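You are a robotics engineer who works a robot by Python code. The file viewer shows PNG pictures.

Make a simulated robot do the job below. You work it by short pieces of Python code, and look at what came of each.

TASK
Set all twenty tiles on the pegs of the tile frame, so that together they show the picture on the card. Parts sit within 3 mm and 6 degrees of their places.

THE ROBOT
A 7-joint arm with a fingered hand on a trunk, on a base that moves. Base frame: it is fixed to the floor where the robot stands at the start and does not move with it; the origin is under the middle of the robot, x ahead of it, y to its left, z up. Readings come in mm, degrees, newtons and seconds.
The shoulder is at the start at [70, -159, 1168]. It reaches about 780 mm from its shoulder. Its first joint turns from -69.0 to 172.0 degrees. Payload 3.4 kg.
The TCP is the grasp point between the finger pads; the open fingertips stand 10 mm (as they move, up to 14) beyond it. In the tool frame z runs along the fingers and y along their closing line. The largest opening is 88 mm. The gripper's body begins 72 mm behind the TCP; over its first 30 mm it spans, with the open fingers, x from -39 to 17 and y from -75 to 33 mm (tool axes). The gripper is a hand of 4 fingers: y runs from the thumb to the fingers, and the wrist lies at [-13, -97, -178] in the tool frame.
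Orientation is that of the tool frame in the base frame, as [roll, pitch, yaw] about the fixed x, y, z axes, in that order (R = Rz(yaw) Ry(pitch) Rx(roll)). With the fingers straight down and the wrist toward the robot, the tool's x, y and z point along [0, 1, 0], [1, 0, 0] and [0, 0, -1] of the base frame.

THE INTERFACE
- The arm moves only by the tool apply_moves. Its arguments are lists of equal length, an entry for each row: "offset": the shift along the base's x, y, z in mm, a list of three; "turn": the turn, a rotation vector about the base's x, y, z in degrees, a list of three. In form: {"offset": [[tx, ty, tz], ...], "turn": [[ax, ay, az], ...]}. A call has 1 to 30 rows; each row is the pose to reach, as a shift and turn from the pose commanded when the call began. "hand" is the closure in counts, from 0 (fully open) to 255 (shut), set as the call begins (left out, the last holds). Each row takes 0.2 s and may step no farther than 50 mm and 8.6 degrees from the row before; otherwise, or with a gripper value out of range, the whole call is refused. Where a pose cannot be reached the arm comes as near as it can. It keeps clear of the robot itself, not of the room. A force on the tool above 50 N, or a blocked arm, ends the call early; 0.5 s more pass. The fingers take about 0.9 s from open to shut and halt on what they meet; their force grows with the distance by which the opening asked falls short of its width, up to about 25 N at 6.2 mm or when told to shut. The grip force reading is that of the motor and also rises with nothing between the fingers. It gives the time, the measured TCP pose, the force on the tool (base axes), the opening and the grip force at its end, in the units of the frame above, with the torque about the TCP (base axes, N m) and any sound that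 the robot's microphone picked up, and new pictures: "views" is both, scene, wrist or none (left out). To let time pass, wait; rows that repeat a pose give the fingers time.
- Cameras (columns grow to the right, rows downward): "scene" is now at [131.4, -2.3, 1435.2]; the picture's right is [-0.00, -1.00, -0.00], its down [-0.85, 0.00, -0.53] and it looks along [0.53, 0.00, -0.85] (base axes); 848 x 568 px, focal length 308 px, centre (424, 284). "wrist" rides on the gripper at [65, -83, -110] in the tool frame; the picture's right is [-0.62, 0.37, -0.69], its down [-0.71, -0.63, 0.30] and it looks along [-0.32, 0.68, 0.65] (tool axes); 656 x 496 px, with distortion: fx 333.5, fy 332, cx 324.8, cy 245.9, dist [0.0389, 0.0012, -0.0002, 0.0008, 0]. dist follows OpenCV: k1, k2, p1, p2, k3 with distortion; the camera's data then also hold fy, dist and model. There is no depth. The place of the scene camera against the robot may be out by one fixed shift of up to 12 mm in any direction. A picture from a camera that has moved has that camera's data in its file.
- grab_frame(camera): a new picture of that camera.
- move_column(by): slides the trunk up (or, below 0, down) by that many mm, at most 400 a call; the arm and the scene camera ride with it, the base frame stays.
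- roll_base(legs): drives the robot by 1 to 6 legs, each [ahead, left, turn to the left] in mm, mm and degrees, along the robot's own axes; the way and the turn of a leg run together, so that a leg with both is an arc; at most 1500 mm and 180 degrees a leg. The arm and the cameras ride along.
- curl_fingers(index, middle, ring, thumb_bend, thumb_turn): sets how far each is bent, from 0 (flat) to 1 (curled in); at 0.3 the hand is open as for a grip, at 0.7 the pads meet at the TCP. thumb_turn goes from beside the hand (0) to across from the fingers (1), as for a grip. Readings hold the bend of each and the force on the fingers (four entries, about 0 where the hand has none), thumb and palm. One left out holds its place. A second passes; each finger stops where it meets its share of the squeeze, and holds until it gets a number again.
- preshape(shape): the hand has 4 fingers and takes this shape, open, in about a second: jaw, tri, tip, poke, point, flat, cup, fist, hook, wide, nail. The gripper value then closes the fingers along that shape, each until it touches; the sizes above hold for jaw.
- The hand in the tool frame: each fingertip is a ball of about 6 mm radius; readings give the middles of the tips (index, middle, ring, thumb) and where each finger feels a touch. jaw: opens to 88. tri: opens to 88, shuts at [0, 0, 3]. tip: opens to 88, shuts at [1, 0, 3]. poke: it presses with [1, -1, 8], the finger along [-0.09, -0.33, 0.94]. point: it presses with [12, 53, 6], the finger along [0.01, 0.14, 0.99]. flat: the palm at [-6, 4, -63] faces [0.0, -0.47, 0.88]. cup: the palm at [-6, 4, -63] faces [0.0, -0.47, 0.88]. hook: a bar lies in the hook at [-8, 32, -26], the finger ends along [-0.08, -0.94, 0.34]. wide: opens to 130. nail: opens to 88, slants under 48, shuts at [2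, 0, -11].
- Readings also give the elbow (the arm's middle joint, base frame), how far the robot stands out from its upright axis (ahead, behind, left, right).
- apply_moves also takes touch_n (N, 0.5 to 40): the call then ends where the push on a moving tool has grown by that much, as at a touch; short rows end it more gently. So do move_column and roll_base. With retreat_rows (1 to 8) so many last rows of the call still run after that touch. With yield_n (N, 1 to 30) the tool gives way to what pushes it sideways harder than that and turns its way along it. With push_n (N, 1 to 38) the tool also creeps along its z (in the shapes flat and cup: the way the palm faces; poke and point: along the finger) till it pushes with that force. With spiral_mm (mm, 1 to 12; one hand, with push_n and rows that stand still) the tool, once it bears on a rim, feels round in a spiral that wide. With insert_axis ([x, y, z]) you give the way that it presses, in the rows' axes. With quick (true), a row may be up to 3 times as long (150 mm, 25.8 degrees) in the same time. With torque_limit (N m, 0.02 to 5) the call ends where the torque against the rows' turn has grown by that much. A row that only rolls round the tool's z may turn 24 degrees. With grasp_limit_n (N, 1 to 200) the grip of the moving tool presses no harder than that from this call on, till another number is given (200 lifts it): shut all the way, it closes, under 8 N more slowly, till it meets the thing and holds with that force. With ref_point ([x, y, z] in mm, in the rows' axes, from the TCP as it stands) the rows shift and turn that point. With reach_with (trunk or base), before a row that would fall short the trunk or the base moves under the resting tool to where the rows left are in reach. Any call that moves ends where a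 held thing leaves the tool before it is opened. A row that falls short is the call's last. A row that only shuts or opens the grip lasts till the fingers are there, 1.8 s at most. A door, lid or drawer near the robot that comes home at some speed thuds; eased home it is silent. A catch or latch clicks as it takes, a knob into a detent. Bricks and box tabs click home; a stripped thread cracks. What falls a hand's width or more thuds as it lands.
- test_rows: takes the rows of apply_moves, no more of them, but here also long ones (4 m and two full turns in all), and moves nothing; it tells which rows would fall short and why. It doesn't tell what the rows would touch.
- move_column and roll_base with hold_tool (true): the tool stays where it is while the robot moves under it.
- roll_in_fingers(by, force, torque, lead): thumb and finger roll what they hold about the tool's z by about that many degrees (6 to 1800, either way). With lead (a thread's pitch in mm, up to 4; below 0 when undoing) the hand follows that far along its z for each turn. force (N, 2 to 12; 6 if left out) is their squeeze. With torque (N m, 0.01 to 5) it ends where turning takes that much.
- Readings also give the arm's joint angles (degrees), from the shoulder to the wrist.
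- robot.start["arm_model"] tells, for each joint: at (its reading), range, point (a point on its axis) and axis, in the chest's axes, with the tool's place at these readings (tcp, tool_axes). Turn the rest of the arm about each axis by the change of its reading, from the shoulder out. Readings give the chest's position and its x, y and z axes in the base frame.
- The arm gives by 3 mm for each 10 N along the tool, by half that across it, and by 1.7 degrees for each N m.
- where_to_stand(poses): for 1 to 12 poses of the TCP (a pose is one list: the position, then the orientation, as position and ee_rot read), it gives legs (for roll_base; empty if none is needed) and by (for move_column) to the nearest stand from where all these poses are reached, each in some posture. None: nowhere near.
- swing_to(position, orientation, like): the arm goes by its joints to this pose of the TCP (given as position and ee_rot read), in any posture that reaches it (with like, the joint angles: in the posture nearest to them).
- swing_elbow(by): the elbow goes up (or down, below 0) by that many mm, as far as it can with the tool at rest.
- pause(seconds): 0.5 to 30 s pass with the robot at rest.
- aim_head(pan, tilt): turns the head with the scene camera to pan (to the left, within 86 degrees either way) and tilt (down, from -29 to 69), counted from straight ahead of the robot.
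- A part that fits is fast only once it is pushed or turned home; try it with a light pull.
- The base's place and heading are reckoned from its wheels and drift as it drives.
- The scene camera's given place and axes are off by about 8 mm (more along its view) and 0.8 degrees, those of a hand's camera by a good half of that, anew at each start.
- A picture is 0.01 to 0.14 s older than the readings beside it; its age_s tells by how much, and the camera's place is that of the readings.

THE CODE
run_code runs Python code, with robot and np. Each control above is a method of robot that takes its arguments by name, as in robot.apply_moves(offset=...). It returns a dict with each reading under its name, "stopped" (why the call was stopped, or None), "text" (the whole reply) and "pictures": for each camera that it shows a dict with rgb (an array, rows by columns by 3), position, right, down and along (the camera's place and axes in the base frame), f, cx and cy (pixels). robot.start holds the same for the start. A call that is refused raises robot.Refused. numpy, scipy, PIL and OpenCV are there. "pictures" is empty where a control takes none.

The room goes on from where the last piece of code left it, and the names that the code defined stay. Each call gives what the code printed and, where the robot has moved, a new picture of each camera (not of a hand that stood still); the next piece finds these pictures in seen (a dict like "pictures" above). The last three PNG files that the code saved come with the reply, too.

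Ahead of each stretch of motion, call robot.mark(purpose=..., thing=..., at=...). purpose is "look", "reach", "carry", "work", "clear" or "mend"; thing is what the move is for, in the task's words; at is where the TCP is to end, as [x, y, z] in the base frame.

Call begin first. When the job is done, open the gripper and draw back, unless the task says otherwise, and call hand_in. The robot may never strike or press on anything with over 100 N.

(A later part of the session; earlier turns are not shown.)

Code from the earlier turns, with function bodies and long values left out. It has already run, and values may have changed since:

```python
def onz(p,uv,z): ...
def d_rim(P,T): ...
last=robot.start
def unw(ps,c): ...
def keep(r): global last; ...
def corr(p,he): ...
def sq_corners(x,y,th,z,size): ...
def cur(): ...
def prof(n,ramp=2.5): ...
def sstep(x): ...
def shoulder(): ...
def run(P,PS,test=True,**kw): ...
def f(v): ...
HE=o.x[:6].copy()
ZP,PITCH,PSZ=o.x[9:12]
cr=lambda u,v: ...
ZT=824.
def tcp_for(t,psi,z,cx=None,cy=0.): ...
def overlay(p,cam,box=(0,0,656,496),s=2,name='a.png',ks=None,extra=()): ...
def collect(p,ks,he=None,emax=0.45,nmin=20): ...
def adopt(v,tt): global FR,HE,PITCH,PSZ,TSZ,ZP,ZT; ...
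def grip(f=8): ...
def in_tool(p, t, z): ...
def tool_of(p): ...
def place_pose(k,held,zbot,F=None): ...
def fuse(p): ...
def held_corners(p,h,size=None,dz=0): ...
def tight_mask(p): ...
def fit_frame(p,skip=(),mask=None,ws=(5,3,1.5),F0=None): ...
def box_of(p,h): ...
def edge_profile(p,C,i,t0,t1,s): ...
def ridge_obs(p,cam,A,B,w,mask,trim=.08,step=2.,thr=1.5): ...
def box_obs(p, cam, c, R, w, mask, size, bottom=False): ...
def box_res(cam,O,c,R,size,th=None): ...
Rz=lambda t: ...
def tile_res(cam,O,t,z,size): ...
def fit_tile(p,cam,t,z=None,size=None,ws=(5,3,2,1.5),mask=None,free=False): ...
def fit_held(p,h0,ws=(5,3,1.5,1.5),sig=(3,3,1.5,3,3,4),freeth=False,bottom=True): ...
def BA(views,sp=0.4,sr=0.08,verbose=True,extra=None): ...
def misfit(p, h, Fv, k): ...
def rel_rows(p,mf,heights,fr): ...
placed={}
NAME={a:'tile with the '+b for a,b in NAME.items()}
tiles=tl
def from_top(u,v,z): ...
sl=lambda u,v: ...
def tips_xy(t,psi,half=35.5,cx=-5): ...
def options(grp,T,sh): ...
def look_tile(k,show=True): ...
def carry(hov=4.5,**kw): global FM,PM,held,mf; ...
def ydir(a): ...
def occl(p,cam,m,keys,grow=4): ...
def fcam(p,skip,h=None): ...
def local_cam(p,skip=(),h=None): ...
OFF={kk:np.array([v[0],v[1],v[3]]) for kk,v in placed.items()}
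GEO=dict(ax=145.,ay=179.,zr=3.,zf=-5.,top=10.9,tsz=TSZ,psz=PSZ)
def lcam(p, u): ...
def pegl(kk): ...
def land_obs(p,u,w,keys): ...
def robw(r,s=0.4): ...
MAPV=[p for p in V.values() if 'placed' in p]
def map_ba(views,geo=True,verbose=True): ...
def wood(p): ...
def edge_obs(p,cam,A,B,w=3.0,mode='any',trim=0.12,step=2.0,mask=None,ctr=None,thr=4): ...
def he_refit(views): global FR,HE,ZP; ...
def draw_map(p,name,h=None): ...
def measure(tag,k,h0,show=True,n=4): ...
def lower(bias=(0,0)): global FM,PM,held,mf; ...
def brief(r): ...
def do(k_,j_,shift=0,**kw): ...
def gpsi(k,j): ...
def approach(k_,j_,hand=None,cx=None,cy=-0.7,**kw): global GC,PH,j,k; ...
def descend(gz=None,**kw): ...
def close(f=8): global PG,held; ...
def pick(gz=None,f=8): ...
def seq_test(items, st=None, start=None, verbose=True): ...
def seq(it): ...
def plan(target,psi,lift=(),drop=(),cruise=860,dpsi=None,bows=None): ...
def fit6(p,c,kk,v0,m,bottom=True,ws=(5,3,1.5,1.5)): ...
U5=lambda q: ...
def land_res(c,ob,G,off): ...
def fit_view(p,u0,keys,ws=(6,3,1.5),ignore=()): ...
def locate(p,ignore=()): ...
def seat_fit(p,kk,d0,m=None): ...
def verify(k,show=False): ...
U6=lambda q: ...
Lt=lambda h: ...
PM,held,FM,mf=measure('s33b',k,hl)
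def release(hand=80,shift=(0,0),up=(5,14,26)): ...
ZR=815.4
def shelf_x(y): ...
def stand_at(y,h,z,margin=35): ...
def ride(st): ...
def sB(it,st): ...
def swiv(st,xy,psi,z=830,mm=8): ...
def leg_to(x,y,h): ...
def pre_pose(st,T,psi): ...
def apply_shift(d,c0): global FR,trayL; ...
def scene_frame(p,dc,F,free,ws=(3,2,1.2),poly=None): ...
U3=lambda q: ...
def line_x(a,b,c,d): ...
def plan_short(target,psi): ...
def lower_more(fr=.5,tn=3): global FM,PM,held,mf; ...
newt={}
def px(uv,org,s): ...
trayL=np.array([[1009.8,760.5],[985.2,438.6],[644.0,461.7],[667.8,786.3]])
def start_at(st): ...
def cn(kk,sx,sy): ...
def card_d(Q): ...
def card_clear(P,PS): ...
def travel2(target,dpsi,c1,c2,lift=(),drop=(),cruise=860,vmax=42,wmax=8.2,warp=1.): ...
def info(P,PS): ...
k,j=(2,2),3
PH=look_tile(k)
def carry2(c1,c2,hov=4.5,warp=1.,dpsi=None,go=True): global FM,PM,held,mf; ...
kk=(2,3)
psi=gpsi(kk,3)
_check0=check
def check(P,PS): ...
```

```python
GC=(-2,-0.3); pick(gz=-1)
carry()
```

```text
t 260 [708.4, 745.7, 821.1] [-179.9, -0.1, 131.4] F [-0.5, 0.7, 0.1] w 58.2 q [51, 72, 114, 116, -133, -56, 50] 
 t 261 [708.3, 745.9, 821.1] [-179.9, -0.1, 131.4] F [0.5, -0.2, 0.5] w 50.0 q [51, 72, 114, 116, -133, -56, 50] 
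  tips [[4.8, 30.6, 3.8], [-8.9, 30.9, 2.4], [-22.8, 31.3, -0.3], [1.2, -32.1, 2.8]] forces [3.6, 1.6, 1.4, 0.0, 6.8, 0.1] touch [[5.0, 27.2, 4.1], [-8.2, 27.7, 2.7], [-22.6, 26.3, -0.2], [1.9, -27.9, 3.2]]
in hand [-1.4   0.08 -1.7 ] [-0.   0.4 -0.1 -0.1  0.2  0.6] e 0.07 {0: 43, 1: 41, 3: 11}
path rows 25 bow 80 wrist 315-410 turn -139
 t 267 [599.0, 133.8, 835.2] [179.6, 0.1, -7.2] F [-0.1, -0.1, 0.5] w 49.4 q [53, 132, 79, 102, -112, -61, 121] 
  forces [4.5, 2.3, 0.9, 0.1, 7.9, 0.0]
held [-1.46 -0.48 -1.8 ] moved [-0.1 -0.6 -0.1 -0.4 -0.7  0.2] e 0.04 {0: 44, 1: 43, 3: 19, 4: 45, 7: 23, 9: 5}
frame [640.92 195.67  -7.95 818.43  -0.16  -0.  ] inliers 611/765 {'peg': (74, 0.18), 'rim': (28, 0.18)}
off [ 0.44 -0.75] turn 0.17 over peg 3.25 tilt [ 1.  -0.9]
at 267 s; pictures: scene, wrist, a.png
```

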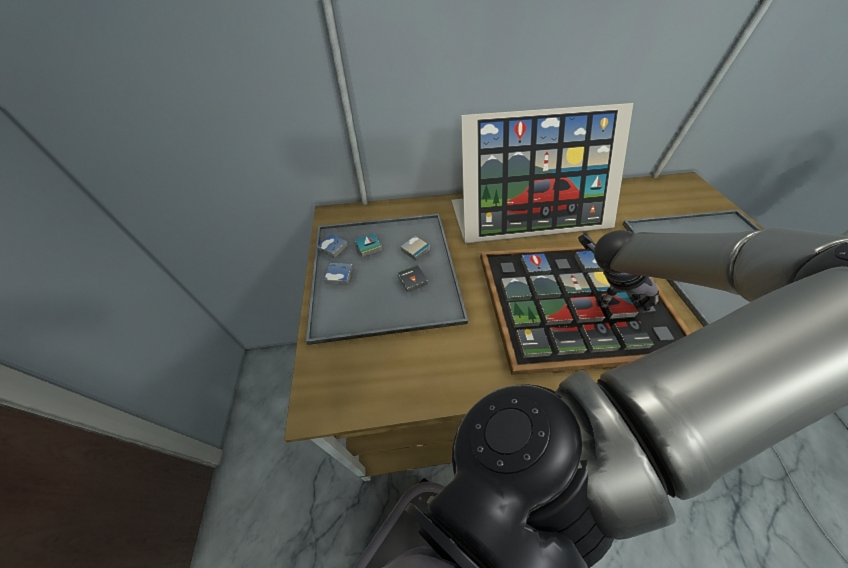

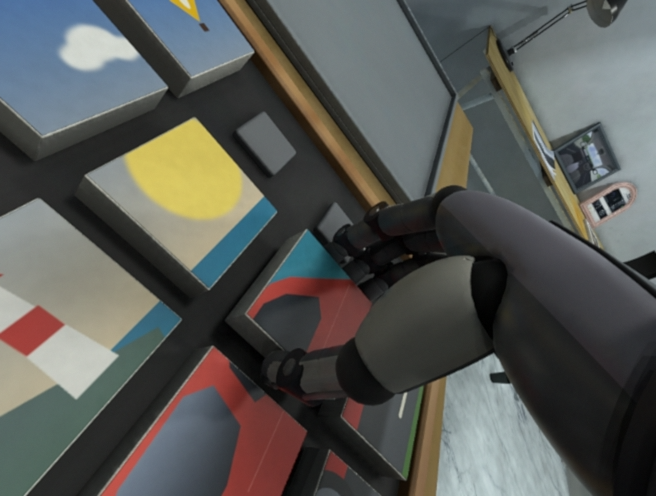

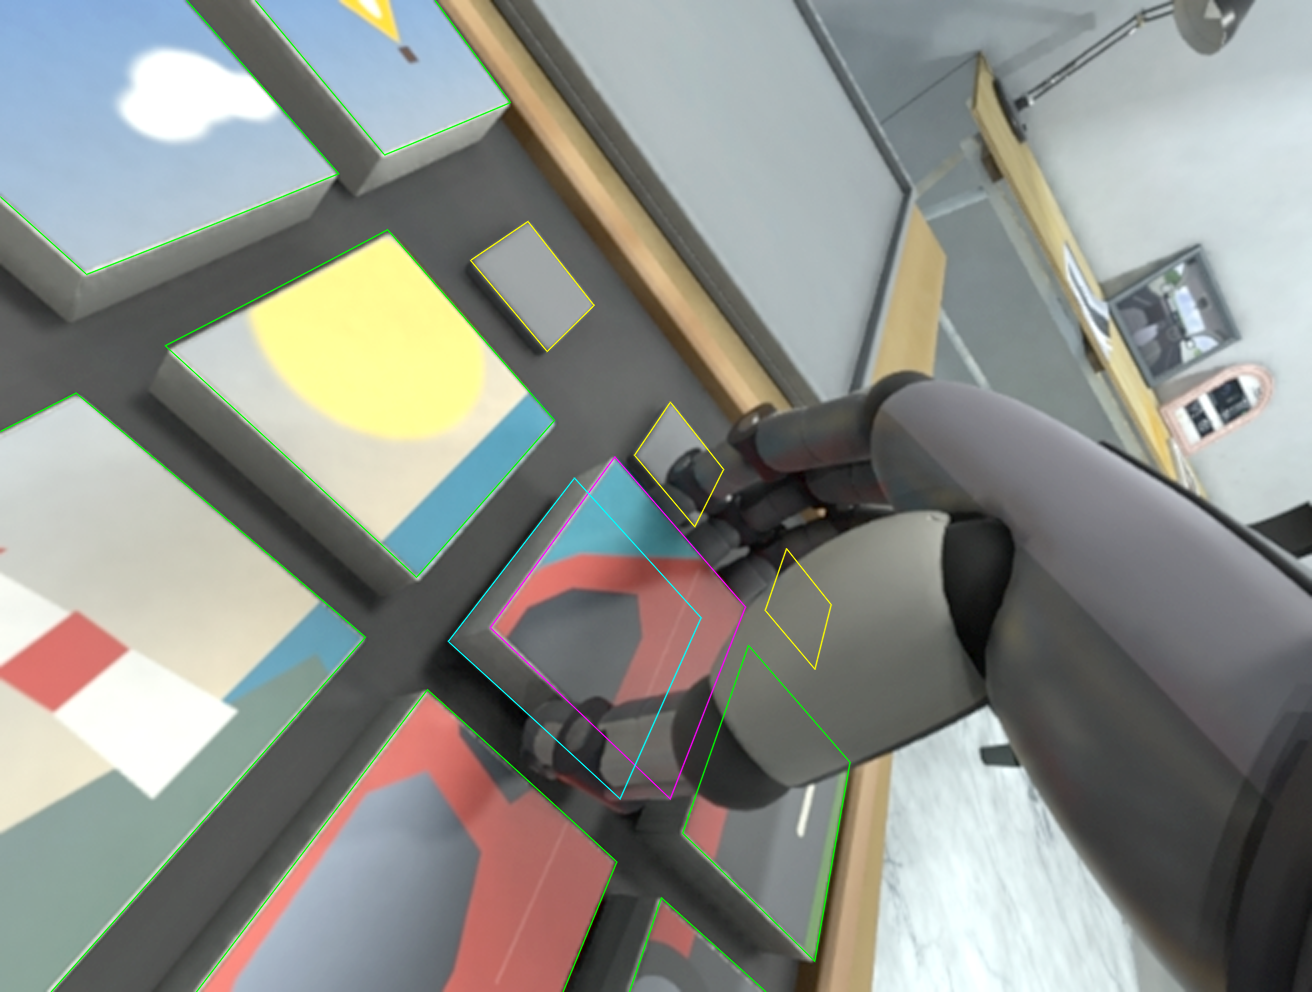

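```python
lower()
assert mf[2]<-4.8
release(hand=94, shift=ydir(0.6)); verify(k)
print(seq([((2,4),0),((3,4),3),((1,4),3)]))
```

```text
t 269 [598.7, 132.4, 826.2] [-179.1, -0.9, -7.0] F [-0.8, 0.5, 1.3] w 49.4 q [54, 132, 77, 101, -112, -59, 121] 
  forces [4.6, 2.5, 0.9, 0.0, 8.0, 0.1] [[6.3, 26.0, 3.3], [-10.3, 26.5, 3.5], [-22.4, 25.6, 0.4], [1.2, -27.8, 3.2]]
held [-1.65 -0.32 -1.82] moved [-0.2  0.2 -0.  -0.6 -0.  -0.2] e 0.03 {0: 44, 1: 43, 3: 19, 7: 19}
frame [640.12 195.54  -7.91 818.35  -0.15   0.14] inliers 588/751 {'peg': (73, 0.18), 'rim': (32, 0.13), (0, 4): (74, 0.34)}
off [-0.33  0.  ] turn -0.10 over peg -5.83 tilt [0.4 0.1]
 t 270 [599.5, 132.9, 823.5] [-179.0, -0.9, -7.0] F [0.8, -0.8, -0.2] w 54.3 q [54, 132, 77, 100, -112, -59, 121] 
  tips y [34.0, 32.1, 33.1, -34.6] forces [0.0, 0.0, 0.1, 0.0, 1.0, 0.0] [None, None, None, [1.0, -41.2, -3.4]]
 t 271 [598.2, 132.2, 850.2] [-179.1, -0.9, -7.0] F [0.5, 0.3, 0.5] w 55.6 q [53, 135, 81, 102, -110, -61, 118] 
frame [640.42 195.43  -7.86 818.33  -0.06   0.09] inliers 549/733 {'peg': (75, 0.1), 'rim': (27, 0.15), (1, 3): (107, 0.42), (3, 2): (43, 0.37), (2, 2): (110, 0.66)}
SEATED (2, 3) dx dy top turn [ 0.35 -0.37 10.32 -0.05] e 0.05 109
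ok
at 271 s; pictures: scene, wrist, a.png
```

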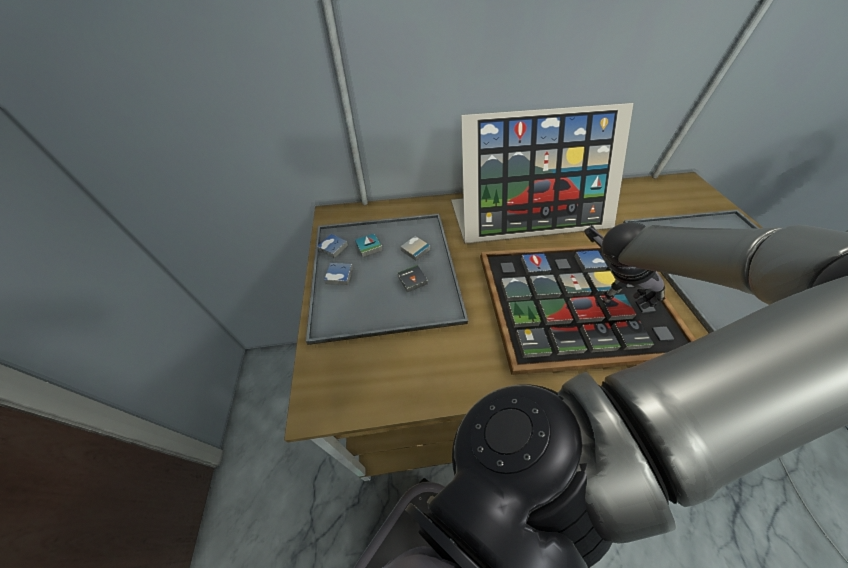

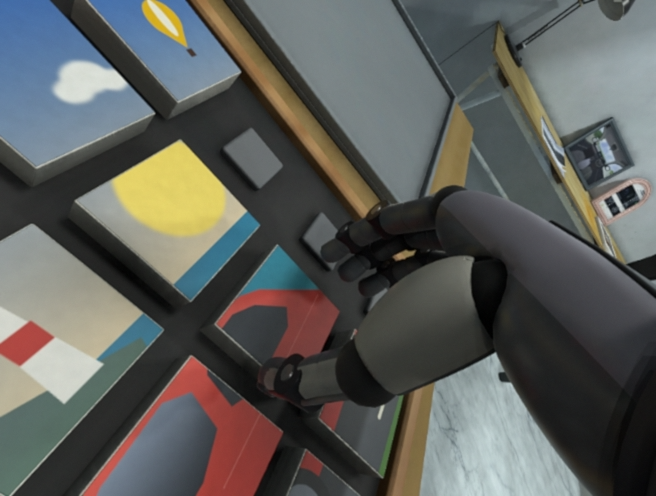

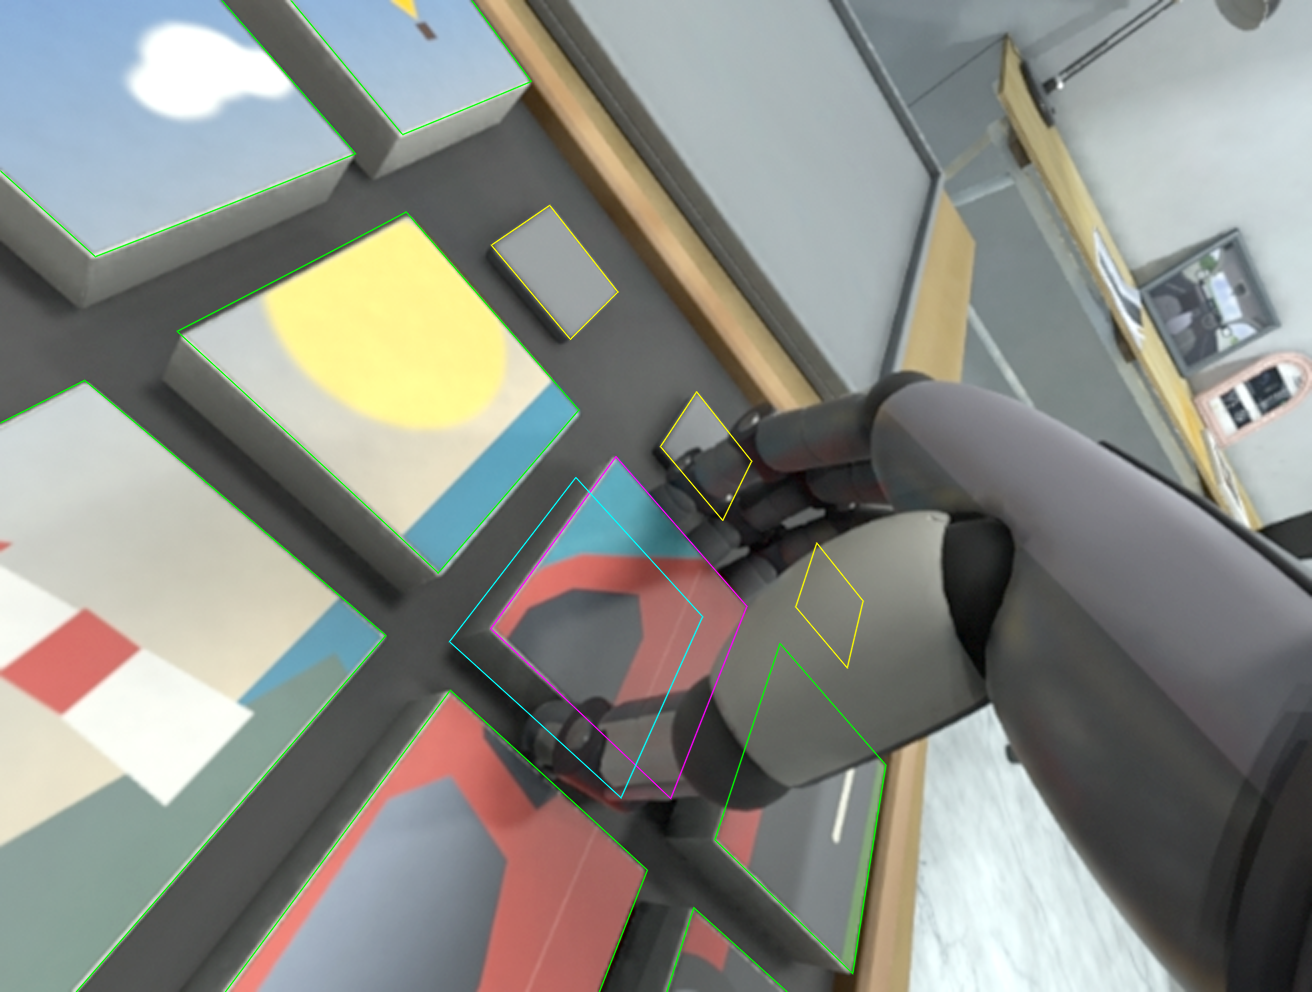

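```python
p=MAPV[-1]; u=locate(p,ignore=[(2,2),(2,3)])
for kk in ((2,2),(1,2),(1,3),(0,3),(0,4),(3,3),(2,3)):
    s_,v,O,e=seat_fit(p,kk,OFF[kk]); print(kk,v.round(2),'e %.2f'%e,len(O),'was',placed[kk].round(2))
```

```text
frame [640.44 195.39  -7.86 818.32  -0.06   0.08] inliers 497/622 {'peg': (75, 0.1), 'rim': (27, 0.13), (1, 3): (106, 0.34), (3, 2): (43, 0.42)}
(2, 2) [ 0.03  0.46 10.58 -0.08] e 0.08 127 was [ 0.09 -0.31 10.35 -0.83]
(1, 2) [ 0.09 -0.38 10.7   0.04] e 0.02 67 was [-0.15 -0.39 10.89  0.05]
(1, 3) [-0.14 -0.71 10.56 -0.08] e 0.06 170 was [ 0.11 -0.21 11.2   0.04]
(0, 3) [ 1.03 -3.84  6.59  0.04] e 0.04 171 was [-0.39 -0.29 10.96  0.08]
(0, 4) [-0.33 -0.92 10.63 -0.03] e 0.08 206 was [-0.23 -0.85 10.86 -0.01]
(3, 3) [-0.35  0.44 10.65 -0.33] e 0.04 73 was [-0.23  0.55 10.46 -0.25]
(2, 3) [ 0.33 -0.34 10.32 -0.04] e 0.05 133 was [ 0.35 -0.37 10.32 -0.05]
at 271 s; pictures: none, as the robot has not moved
```

```python
OFF[(2,2)]=np.array([0.05,0.45,-0.08]); placed[(2,2)]=np.array([0.03,0.46,10.58,-0.08])
approach((2,4),0,bows=(0,-25,25,-50,50))
```

```text
path rows 17 bow 0 wrist 351-502 turn 111
 t 276 [915.2, 644.9, 846.2] [179.7, 0.0, 103.8] F [-0.2, 0.1, -0.3] w 60.7 q [61, 64, 118, 71, -123, -56, 37] 
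tile (2, 4) [916.4 637.9  13.8] moved [ 0.1 -0.7 -0.1] [36, 7, 12, 42] e 0.07
at 276 s; pictures: scene, wrist, h.png
```

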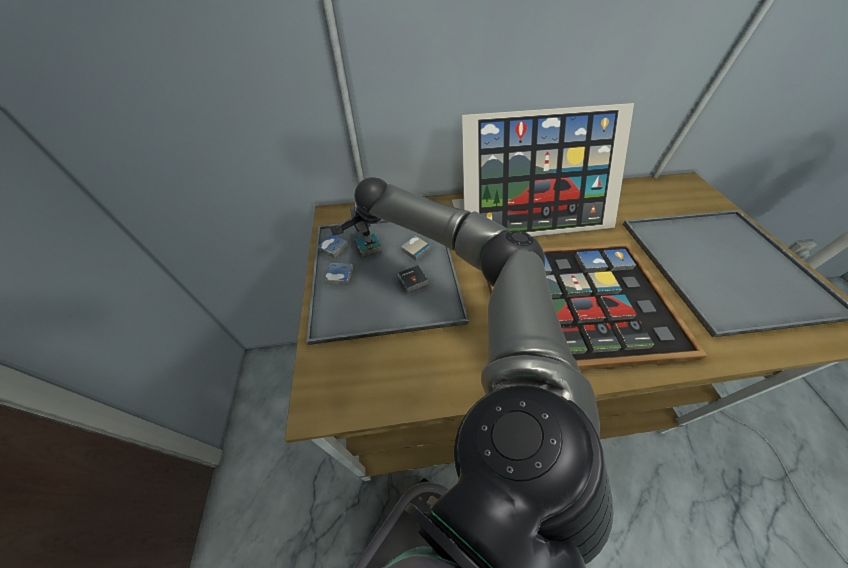

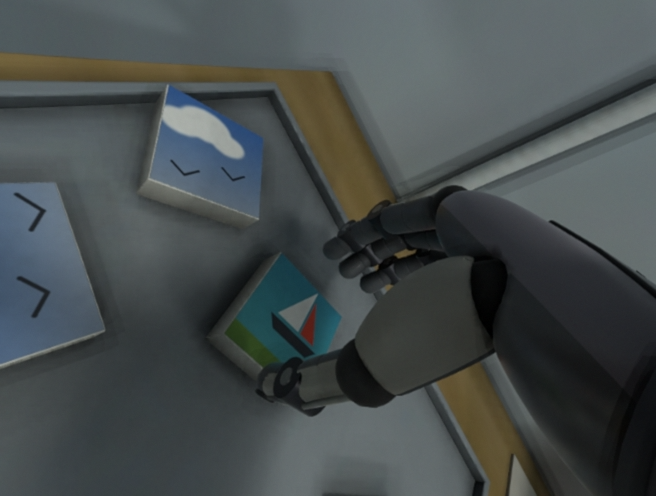

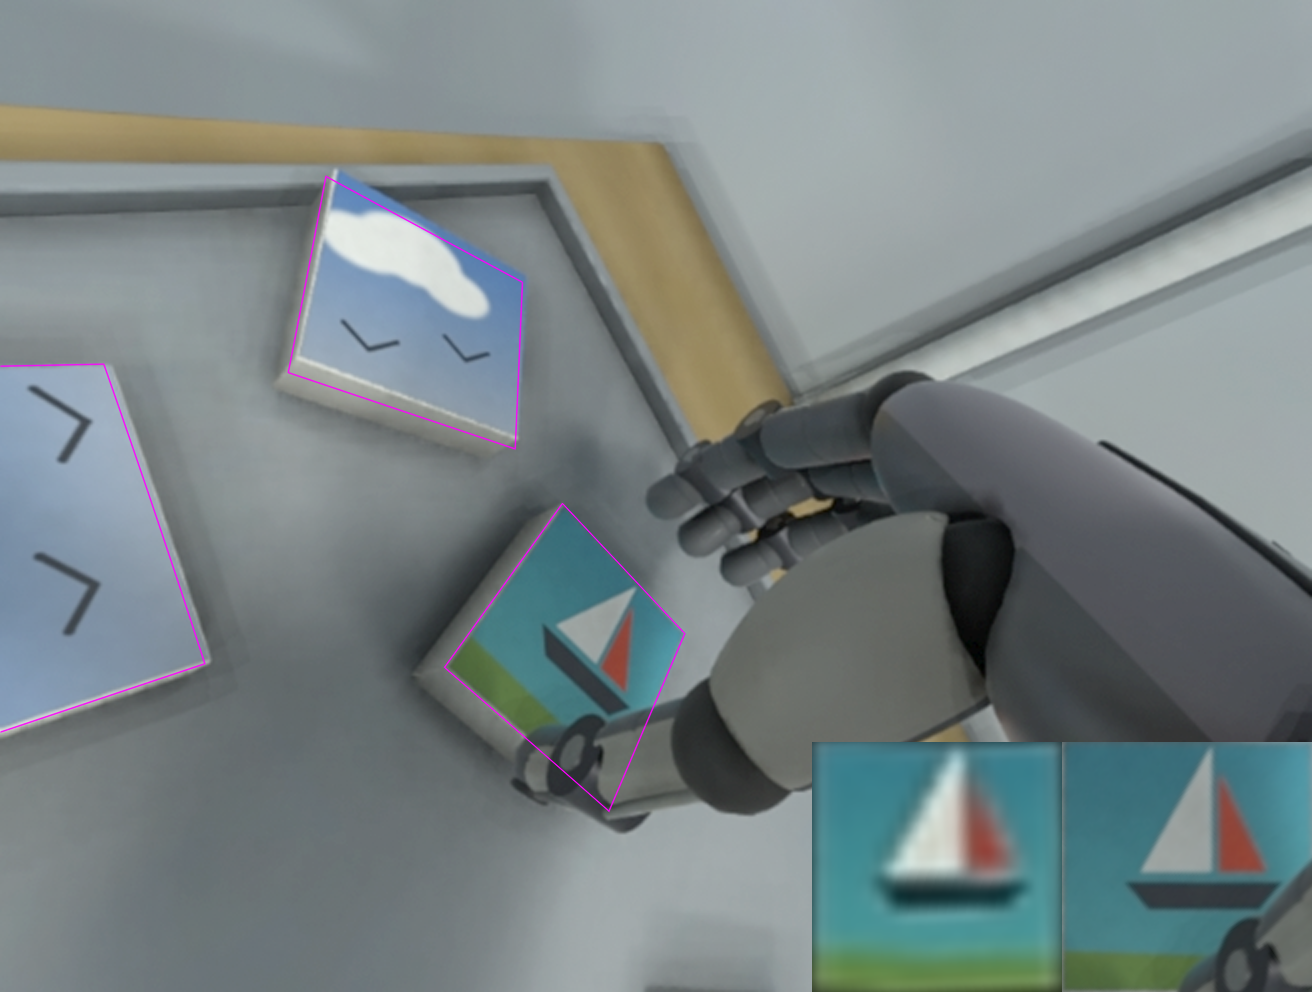

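```python
cam=corr(PH,HE); P24=PH
for o in ((0,0),(0,2)):
    v,O,e=fit_tile(PH,cam,tiles[o],ws=(9,5,3,2,1.5)); print(o,v.round(1),(v[:3]-tiles[o]).round(1),[int((O[:,0]==i).sum()) for i in range(4)],round(e,2)); newt[o]=v[:3]
tiles[(0,0)]=newt[(0,0)]
print('left rim',onz(cam,px([(0,192),(300,185),(548,181)],(0,0),2),ZR)[:,:2].round(1).tolist(),'base',onz(cam,px([(0,217),(537,194)],(0,0),2),ZT-16)[:,:2].round(1).tolist())
print(sq_corners(*tiles[(0,0)],ZT,54)[:,:2].round(1).tolist())
pick()
carry(bows=(25,0,50,-25,80))
```

```text
(0, 0) [934.5 729.2  46.5  54. ] [ 3.5  1.8 -0.9] [47, 35, 49, 32] 0.07
(0, 2) [833.8 718.1 163.6  53.9] [ 1.  -0.3  0.1] [0, 12, 18, 26] 0.09
left rim [[872.9, 771.7], [927.6, 768.1], [1015.9, 760.3]] base [[873.7, 772.2], [1018.4, 760.9]]
[[933.5, 767.3], [972.7, 730.2], [935.5, 691.0], [896.3, 728.2]]
 t 277 [916.0, 641.2, 820.2] [-179.7, 0.1, 103.7] F [0.0, -0.2, -0.1] w 60.7 q [58, 63, 118, 69, -124, -54, 36] 
 t 278 [915.8, 641.4, 820.0] [-179.5, 0.2, 103.8] F [-0.7, -1.0, -0.4] w 49.6 q [58, 63, 118, 69, -124, -54, 36] 
  tips [[4.7, 30.1, 2.9], [-8.8, 30.6, 3.1], [-24.2, 31.0, 0.2], [1.4, -31.8, 3.3]] forces [3.5, 1.3, 1.8, 0.0, 6.6, 0.1] touch [[5.2, 26.9, 3.2], [-8.0, 25.4, 3.3], [-23.1, 26.3, 0.8], [0.0, -27.2, 2.0]]
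in hand [-3.94 -0.97 -1.97] [ 0.  -1.2  0.4  0.1  0.4  1.5] e 0.08 {0: 39, 2: 10, 3: 42}
path rows 24 bow -25 wrist 356-503 turn -20
 t 284 [588.9, 69.9, 836.7] [179.9, 0.2, 83.7] F [0.5, -0.3, 0.1] w 48.5 q [83, 145, 70, 73, -48, -39, -48] 
  forces [4.1, 2.2, 1.3, 0.0, 7.5, 0.0]
held [-4.75 -0.86 -2.14] moved [-0.8  0.1 -0.2 -0.2  0.8 -0.5] e 0.07 {0: 38, 2: 15, 3: 44, 6: 20, 7: 45, 8: 6, 10: 4}
frame [639.04 196.7   -7.87 817.89  -0.07  -0.09] inliers 646/891 {'peg': (125, 0.45), 'rim': (24, 0.26), (1, 3): (107, 0.82)}
off [-0.95  0.59] turn -0.50 over peg 4.84 tilt [-1.1  0.8]
at 284 s; pictures: scene, wrist, a.png
```

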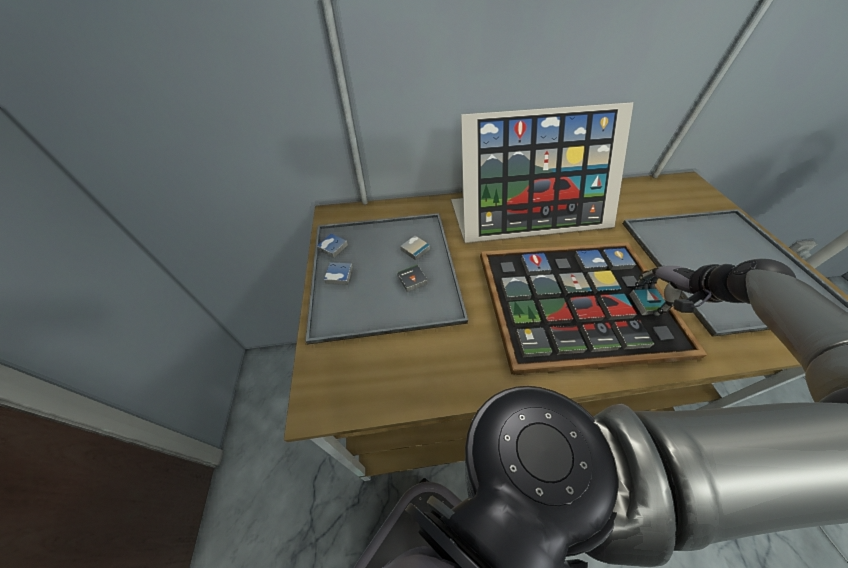

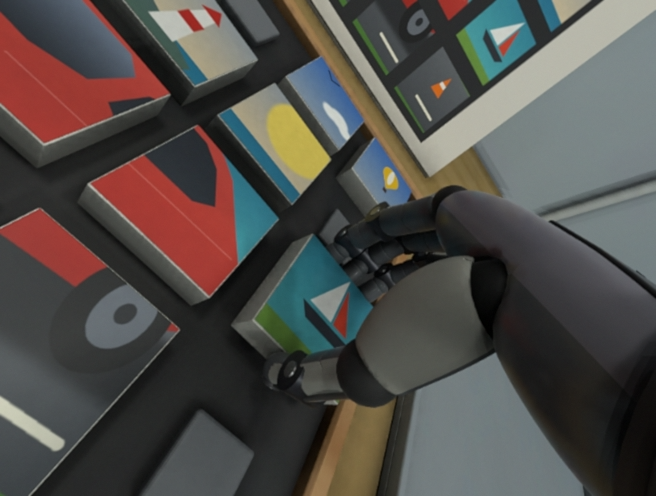

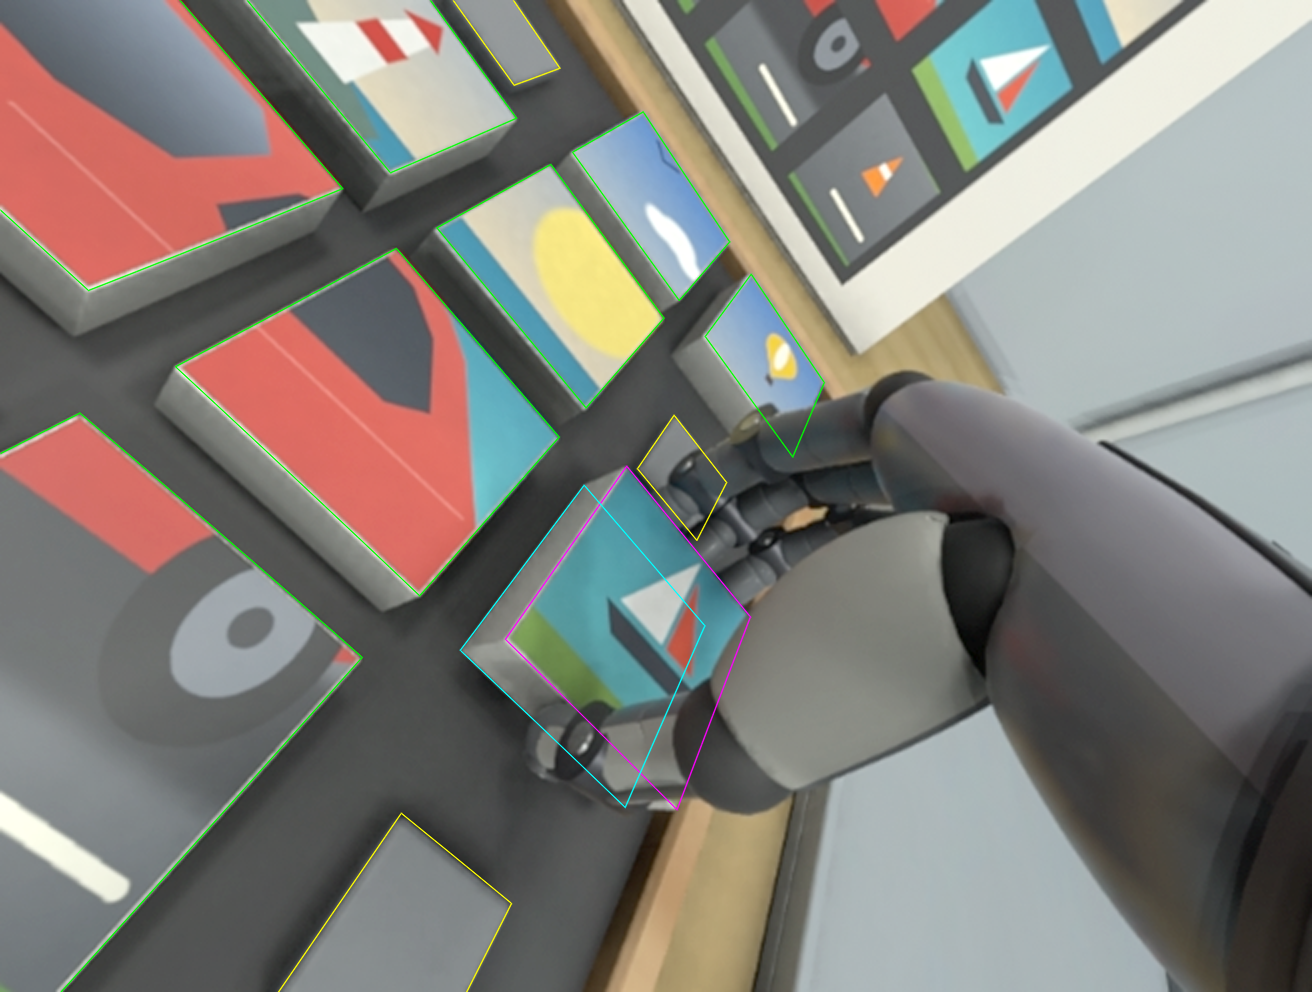

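```python
def release(hand=80,shift=(0,0),up=(5,14,26)):
    p0,R0,ps0=cur(); s=list(shift); dz=0 if last['stopped'] else 2.3   # rows that ran out leave the aim below the seat
    robot.mark(purpose='clear',thing=NAME[k],at=(p0+[s[0],s[1],up[-1]]).round().tolist())
    r=keep(robot.apply_moves(offset=[s+[dz]],turn=[[0,0,0]],hand=hand)); brief(r); print('  tips y',[t[1] for t in r['fingertips']],'forces',r['finger forces'],r.get('touch'))
    f=r['finger forces']; assert not(f[4]>0.25 and max(f[:3])>0.25),'still pinched'
    r=keep(robot.apply_moves(offset=[[0,0,u] for u in up],turn=[[0,0,0]]*len(up))); brief(r); return r
lower()
assert mf[2]<-4.8
release(hand=80); verify(k)
print(seq([((3,4),3),((1,4),3),((0,2),3)]))
```

```text
t 286 [589.6, 72.3, 826.9] [-179.4, 1.2, 83.2] F [-0.3, -0.9, 0.6] w 48.5 q [83, 144, 68, 74, -49, -36, -46] STOP stopped in row 9: the force on the tool changed by as much a
  forces [4.0, 2.2, 1.1, 0.0, 8.0, 0.1] [[4.7, 25.7, 3.2], [-9.1, 25.3, 3.0], [-23.4, 26.0, -0.2], [0.2, -28.1, 1.9]]
held [-5.05 -0.89 -2.17] moved [-0.3 -0.  -0.  -0.1 -0.5 -0.2] e 0.07 {0: 38, 2: 14, 3: 44, 6: 19, 7: 45, 8: 5, 10: 4}
frame [639.99 196.84  -7.83 818.31  -0.04  -0.19] inliers 597/837 {'peg': (97, 0.91), 'rim': (21, 0.44), (1, 3): (115, 0.87)}
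off [-0.4  -0.11] turn -0.05 over peg -5.38 tilt [0.3 0.2]
 t 287 [589.9, 72.5, 825.4] [-179.4, 1.2, 83.2] F [0.5, 1.3, 0.2] w 59.2 q [83, 144, 68, 74, -49, -36, -46] 
  tips y [34.3, 36.2, 36.2, -36.8] forces [0.1, 0.0, 0.0, 0.1, 0.0, 0.1] None
 t 288 [588.7, 71.6, 851.2] [-179.4, 1.2, 83.2] F [1.0, 0.1, 0.5] w 59.2 q [79, 146, 71, 76, -48, -38, -45] 
frame [639.69 195.8   -7.87 817.82  -0.05  -0.2 ] inliers 758/940 {'peg': (144, 0.21), 'rim': (30, 0.2), (1, 3): (105, 0.82)}
SEATED (2, 4) dx dy top turn [ 0.36  0.41 10.92  0.01] e 0.06 106
ok
at 288 s; pictures: scene, wrist, a.png
```

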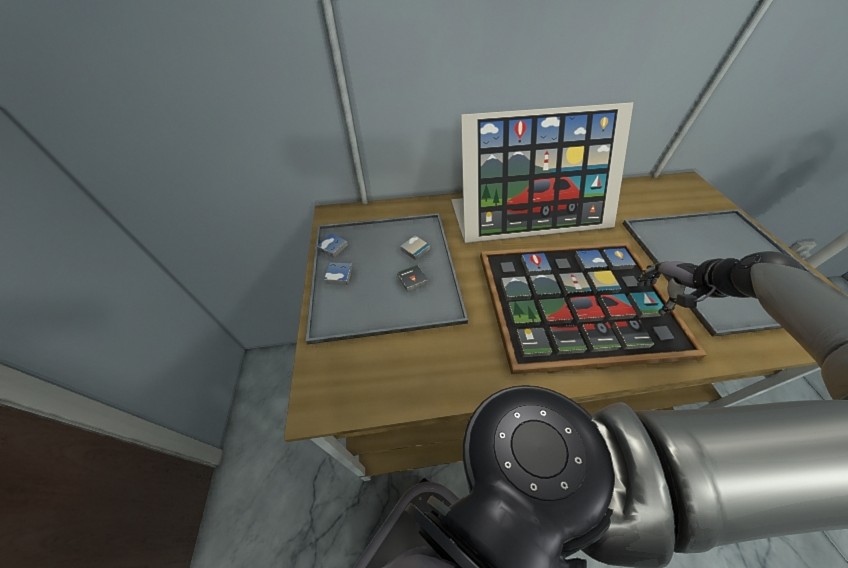

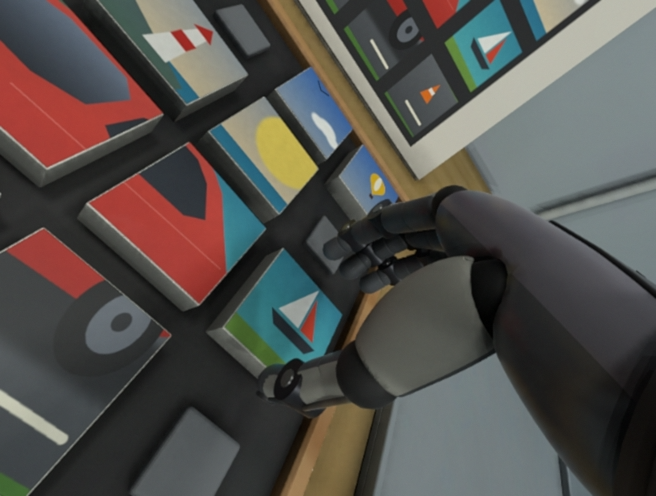

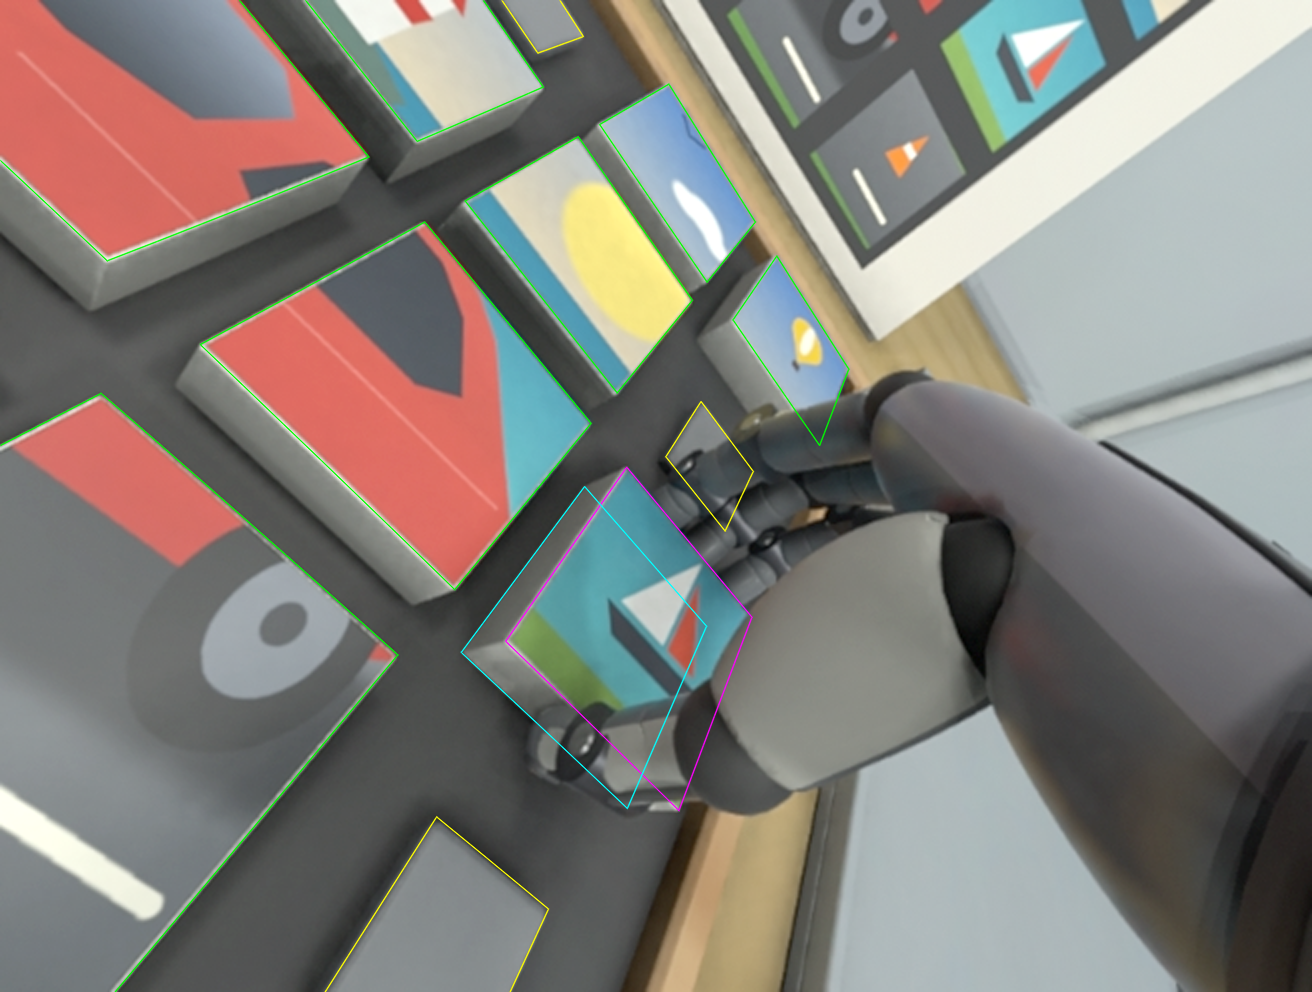

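```python
p=MAPV[-1]; u=locate(p,ignore=[(1,3)]); s_,v,O,e=seat_fit(p,(1,3),OFF[(1,3)]); print(v.round(2),e,OFF[(1,3)])
if abs(v[2]-GEO['top'])<.8: OFF[(1,3)]=v[[0,1,3]]
approach((3,4),3)
```

```text
frame [639.68 195.8   -7.88 817.9   -0.03  -0.2 ] inliers 831/939 {'peg': (144, 0.17), 'rim': (30, 0.14)}
[-0.81 -0.34 11.21  0.  ] 0.04417502334874078 [ 0.41951957 -0.45921223 -0.02484851]
path rows 17 bow 0 wrist 426-488 turn 112
 t 293 [776.3, 548.3, 846.7] [179.8, 0.0, -165.0] F [0.2, 0.4, -0.4] w 59.3 q [83, 86, 84, 76, -49, -72, -87] 
tile (3, 4) [ 781.   546.3 -165.1] moved [ 1.9 -1.1 -0.3] [42, 33, 8, 18] e 0.05
at 293 s; pictures: scene, wrist, h.png
```

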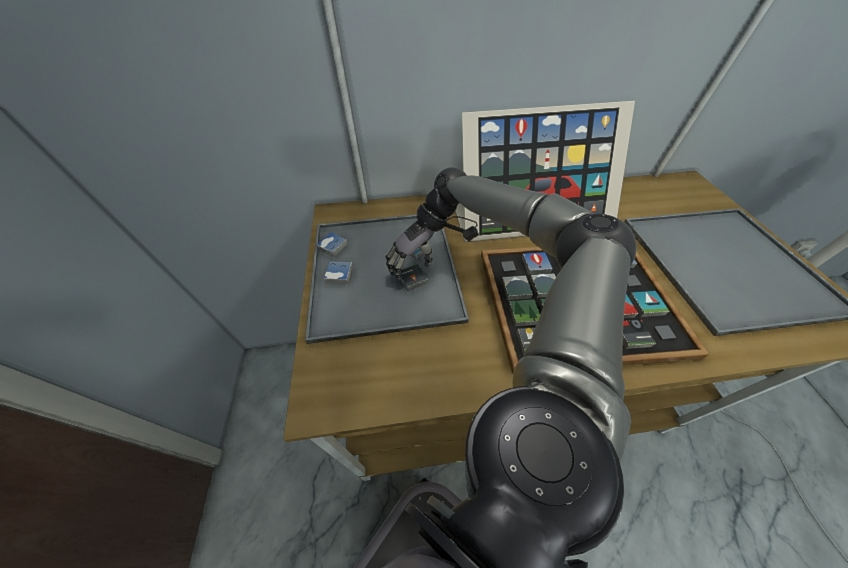

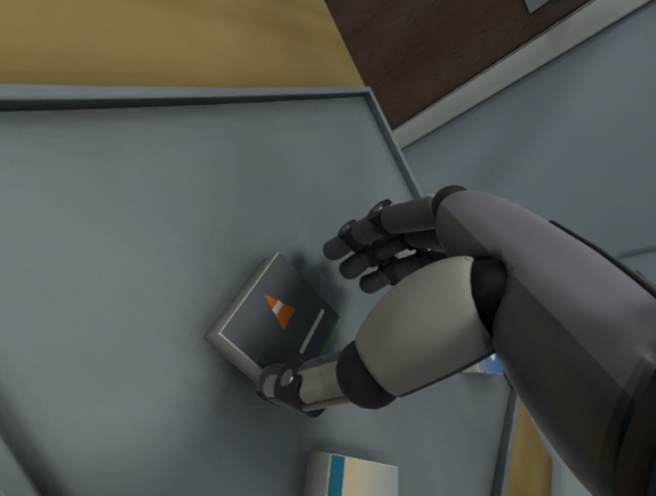

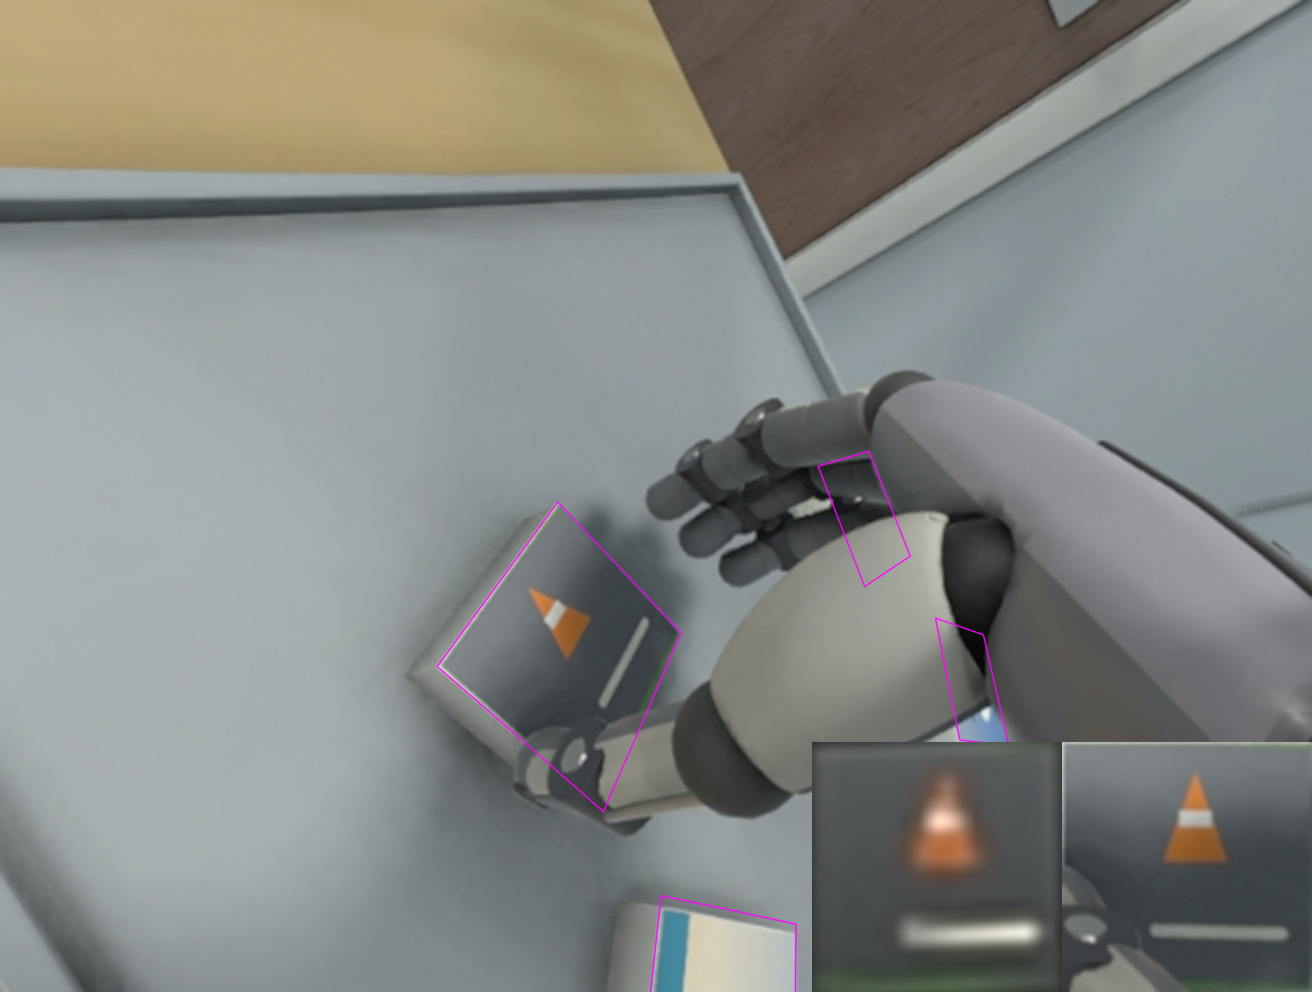

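```python
pick(gz=-0.5)
T,psi=place_pose(k,held,ZP+4.5); print(T,psi)
P,PS=plan(T,psi,lift=(5,14,26),drop=(13,4),cruise=862); print(len(P))
```

```text
t 294 [775.3, 544.7, 822.0] [179.8, -0.1, -165.0] F [-1.0, 0.1, -0.3] w 59.3 q [81, 85, 82, 74, -47, -69, -90] 
 t 296 [775.3, 544.8, 822.0] [179.8, -0.1, -165.0] F [0.0, 0.2, 0.1] w 48.9 q [81, 85, 82, 74, -47, -69, -90] 
  tips [[4.9, 28.8, 3.5], [-9.5, 29.8, 3.2], [-24.0, 29.9, 1.2], [-0.4, -33.1, 3.3]] forces [4.9, 1.7, 1.2, 0.0, 7.8, 0.0] touch [[5.4, 25.9, 3.1], [-9.0, 25.3, 3.4], [-22.9, 24.9, 1.1], [-0.2, -29.3, 2.9]]
in hand [-6.73 -1.45 -0.76] [ 0.2 -1.8 -0.   0.   0.5  0.7] e 0.03 {0: 43, 1: 18, 3: 13}
[526.92576291  72.97767247 837.70745955] -97.16050179710102
path rows 33 bow 25 wrist 347-492 turn -202
33
at 296 s; pictures: scene, wrist
```

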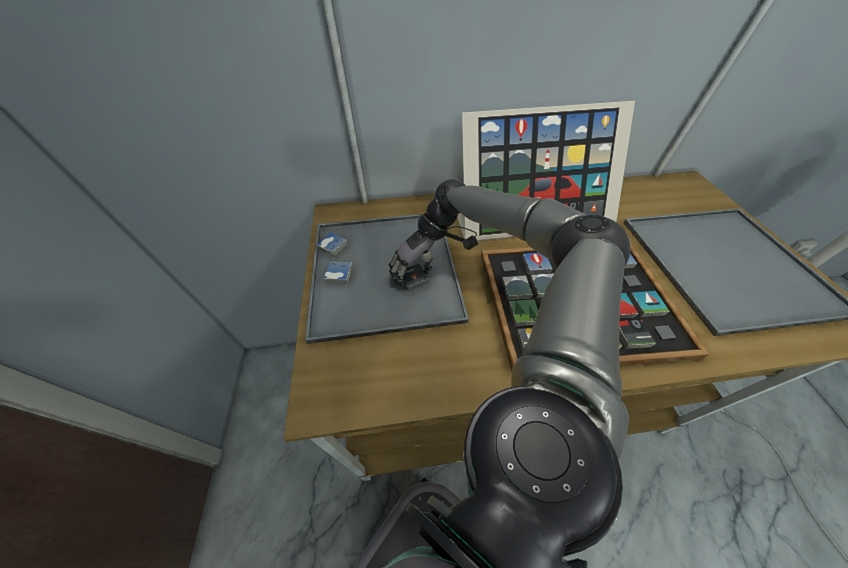

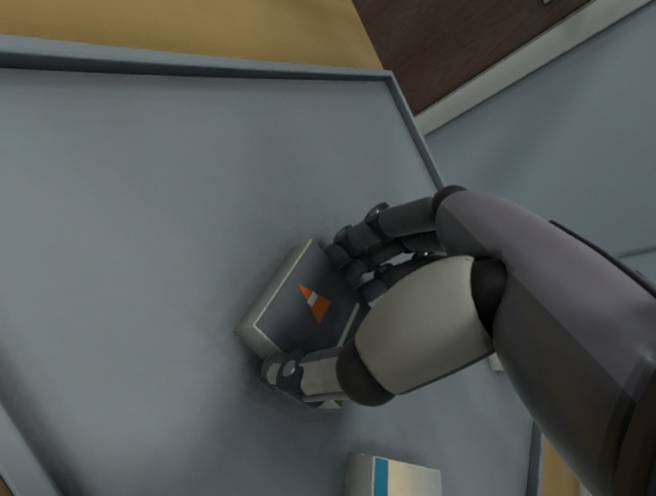

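```python
def path30(T,psi,bow,lift=(6,17,29),drop=(13,4),cruise=862,dpsi=None):
    p0,R0,ps0=cur(); sh=shoulder(); T=np.array(T,float); top=T+[0,0,drop[0] if drop else 0]; dpsi=unw(psi,20)-unw(ps0,20) if dpsi is None else dpsi
    d=top[:2]-p0[:2]; nn=np.array([-d[1],d[0]])/np.linalg.norm(d); nn*=np.sign(nn@((top[:2]+p0[:2])/2-sh[:2]))
    ps=p0+[0,0,lift[-1] if lift else 0]; n=30-len(lift)-len(drop); h=prof(n); Q=ps+np.outer(h,top-ps); Q[:,:2]+=np.outer(4*h*(1-h),nn*bow)
    u=(np.arange(n)+1)/n; e=min(.5,3.5/n); Q[:,2]=cruise+(ps[2]-cruise)*(1-np.sin(np.pi/2*np.clip(u/e,0,1)))+(top[2]-cruise)*sstep((u-(1-e))/e)
    P=np.array([p0+[0,0,l] for l in lift]+list(Q)+([T+[0,0,z] for z in list(drop[1:])+[0]] if drop else []))
    m=n+max(0,len(lift)-1); a=np.r_[[0]*min(1,len(lift)),prof(m,1.8),[1]*len(drop)]
    assert np.abs(np.diff(np.r_[0,a])*dpsi).max()<8.5
    return P,ps0+a*dpsi
def go_carry(P,PS,T,hov=4.5):
    global PM,held,FM,mf
    robot.mark(purpose='carry',thing=NAME[k],at=(T-[0,0,hov+5.7]).round().tolist())
    r=run(P,PS,test=False); print('  forces',r['finger forces']); assert r['stopped'] is None and 45<r['grip_width']<54
    PM,held,FM,mf=measure('m%d%d'%k,k,held)
for b in (25,50,0,80):
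    P,PS=path30(T,psi,b); s=info(P,PS); print(b,s)
    if s.endswith('ok'): break
assert s.endswith('ok'); go_carry(P,PS,T)
```

```text
25 rows 30 wrist 341-491 card 36 ok
 t 302 [526.5, 74.4, 837.9] [-179.7, -0.1, -7.0] F [0.2, 0.0, 0.2] w 48.3 q [44, 139, 69, 99, -107, -41, 115] 
  forces [4.7, 1.9, 0.8, 0.0, 7.6, 0.0]
held [-7.03 -1.43 -0.91] moved [-0.3  0.  -0.1  0.3 -1.4 -0. ] e 0.08 {0: 43, 1: 31, 3: 12, 4: 45, 7: 17, 9: 6, 11: 7}
frame [640.35 196.57  -7.88 817.83  -0.03  -0.04] inliers 495/578 {'peg': (86, 0.24), 'rim': (38, 0.11)}
off [ 0.71 -0.47] turn -0.12 over peg 5.47 tilt [-0.8 -0.7]
at 302 s; pictures: scene, wrist, a.png
```

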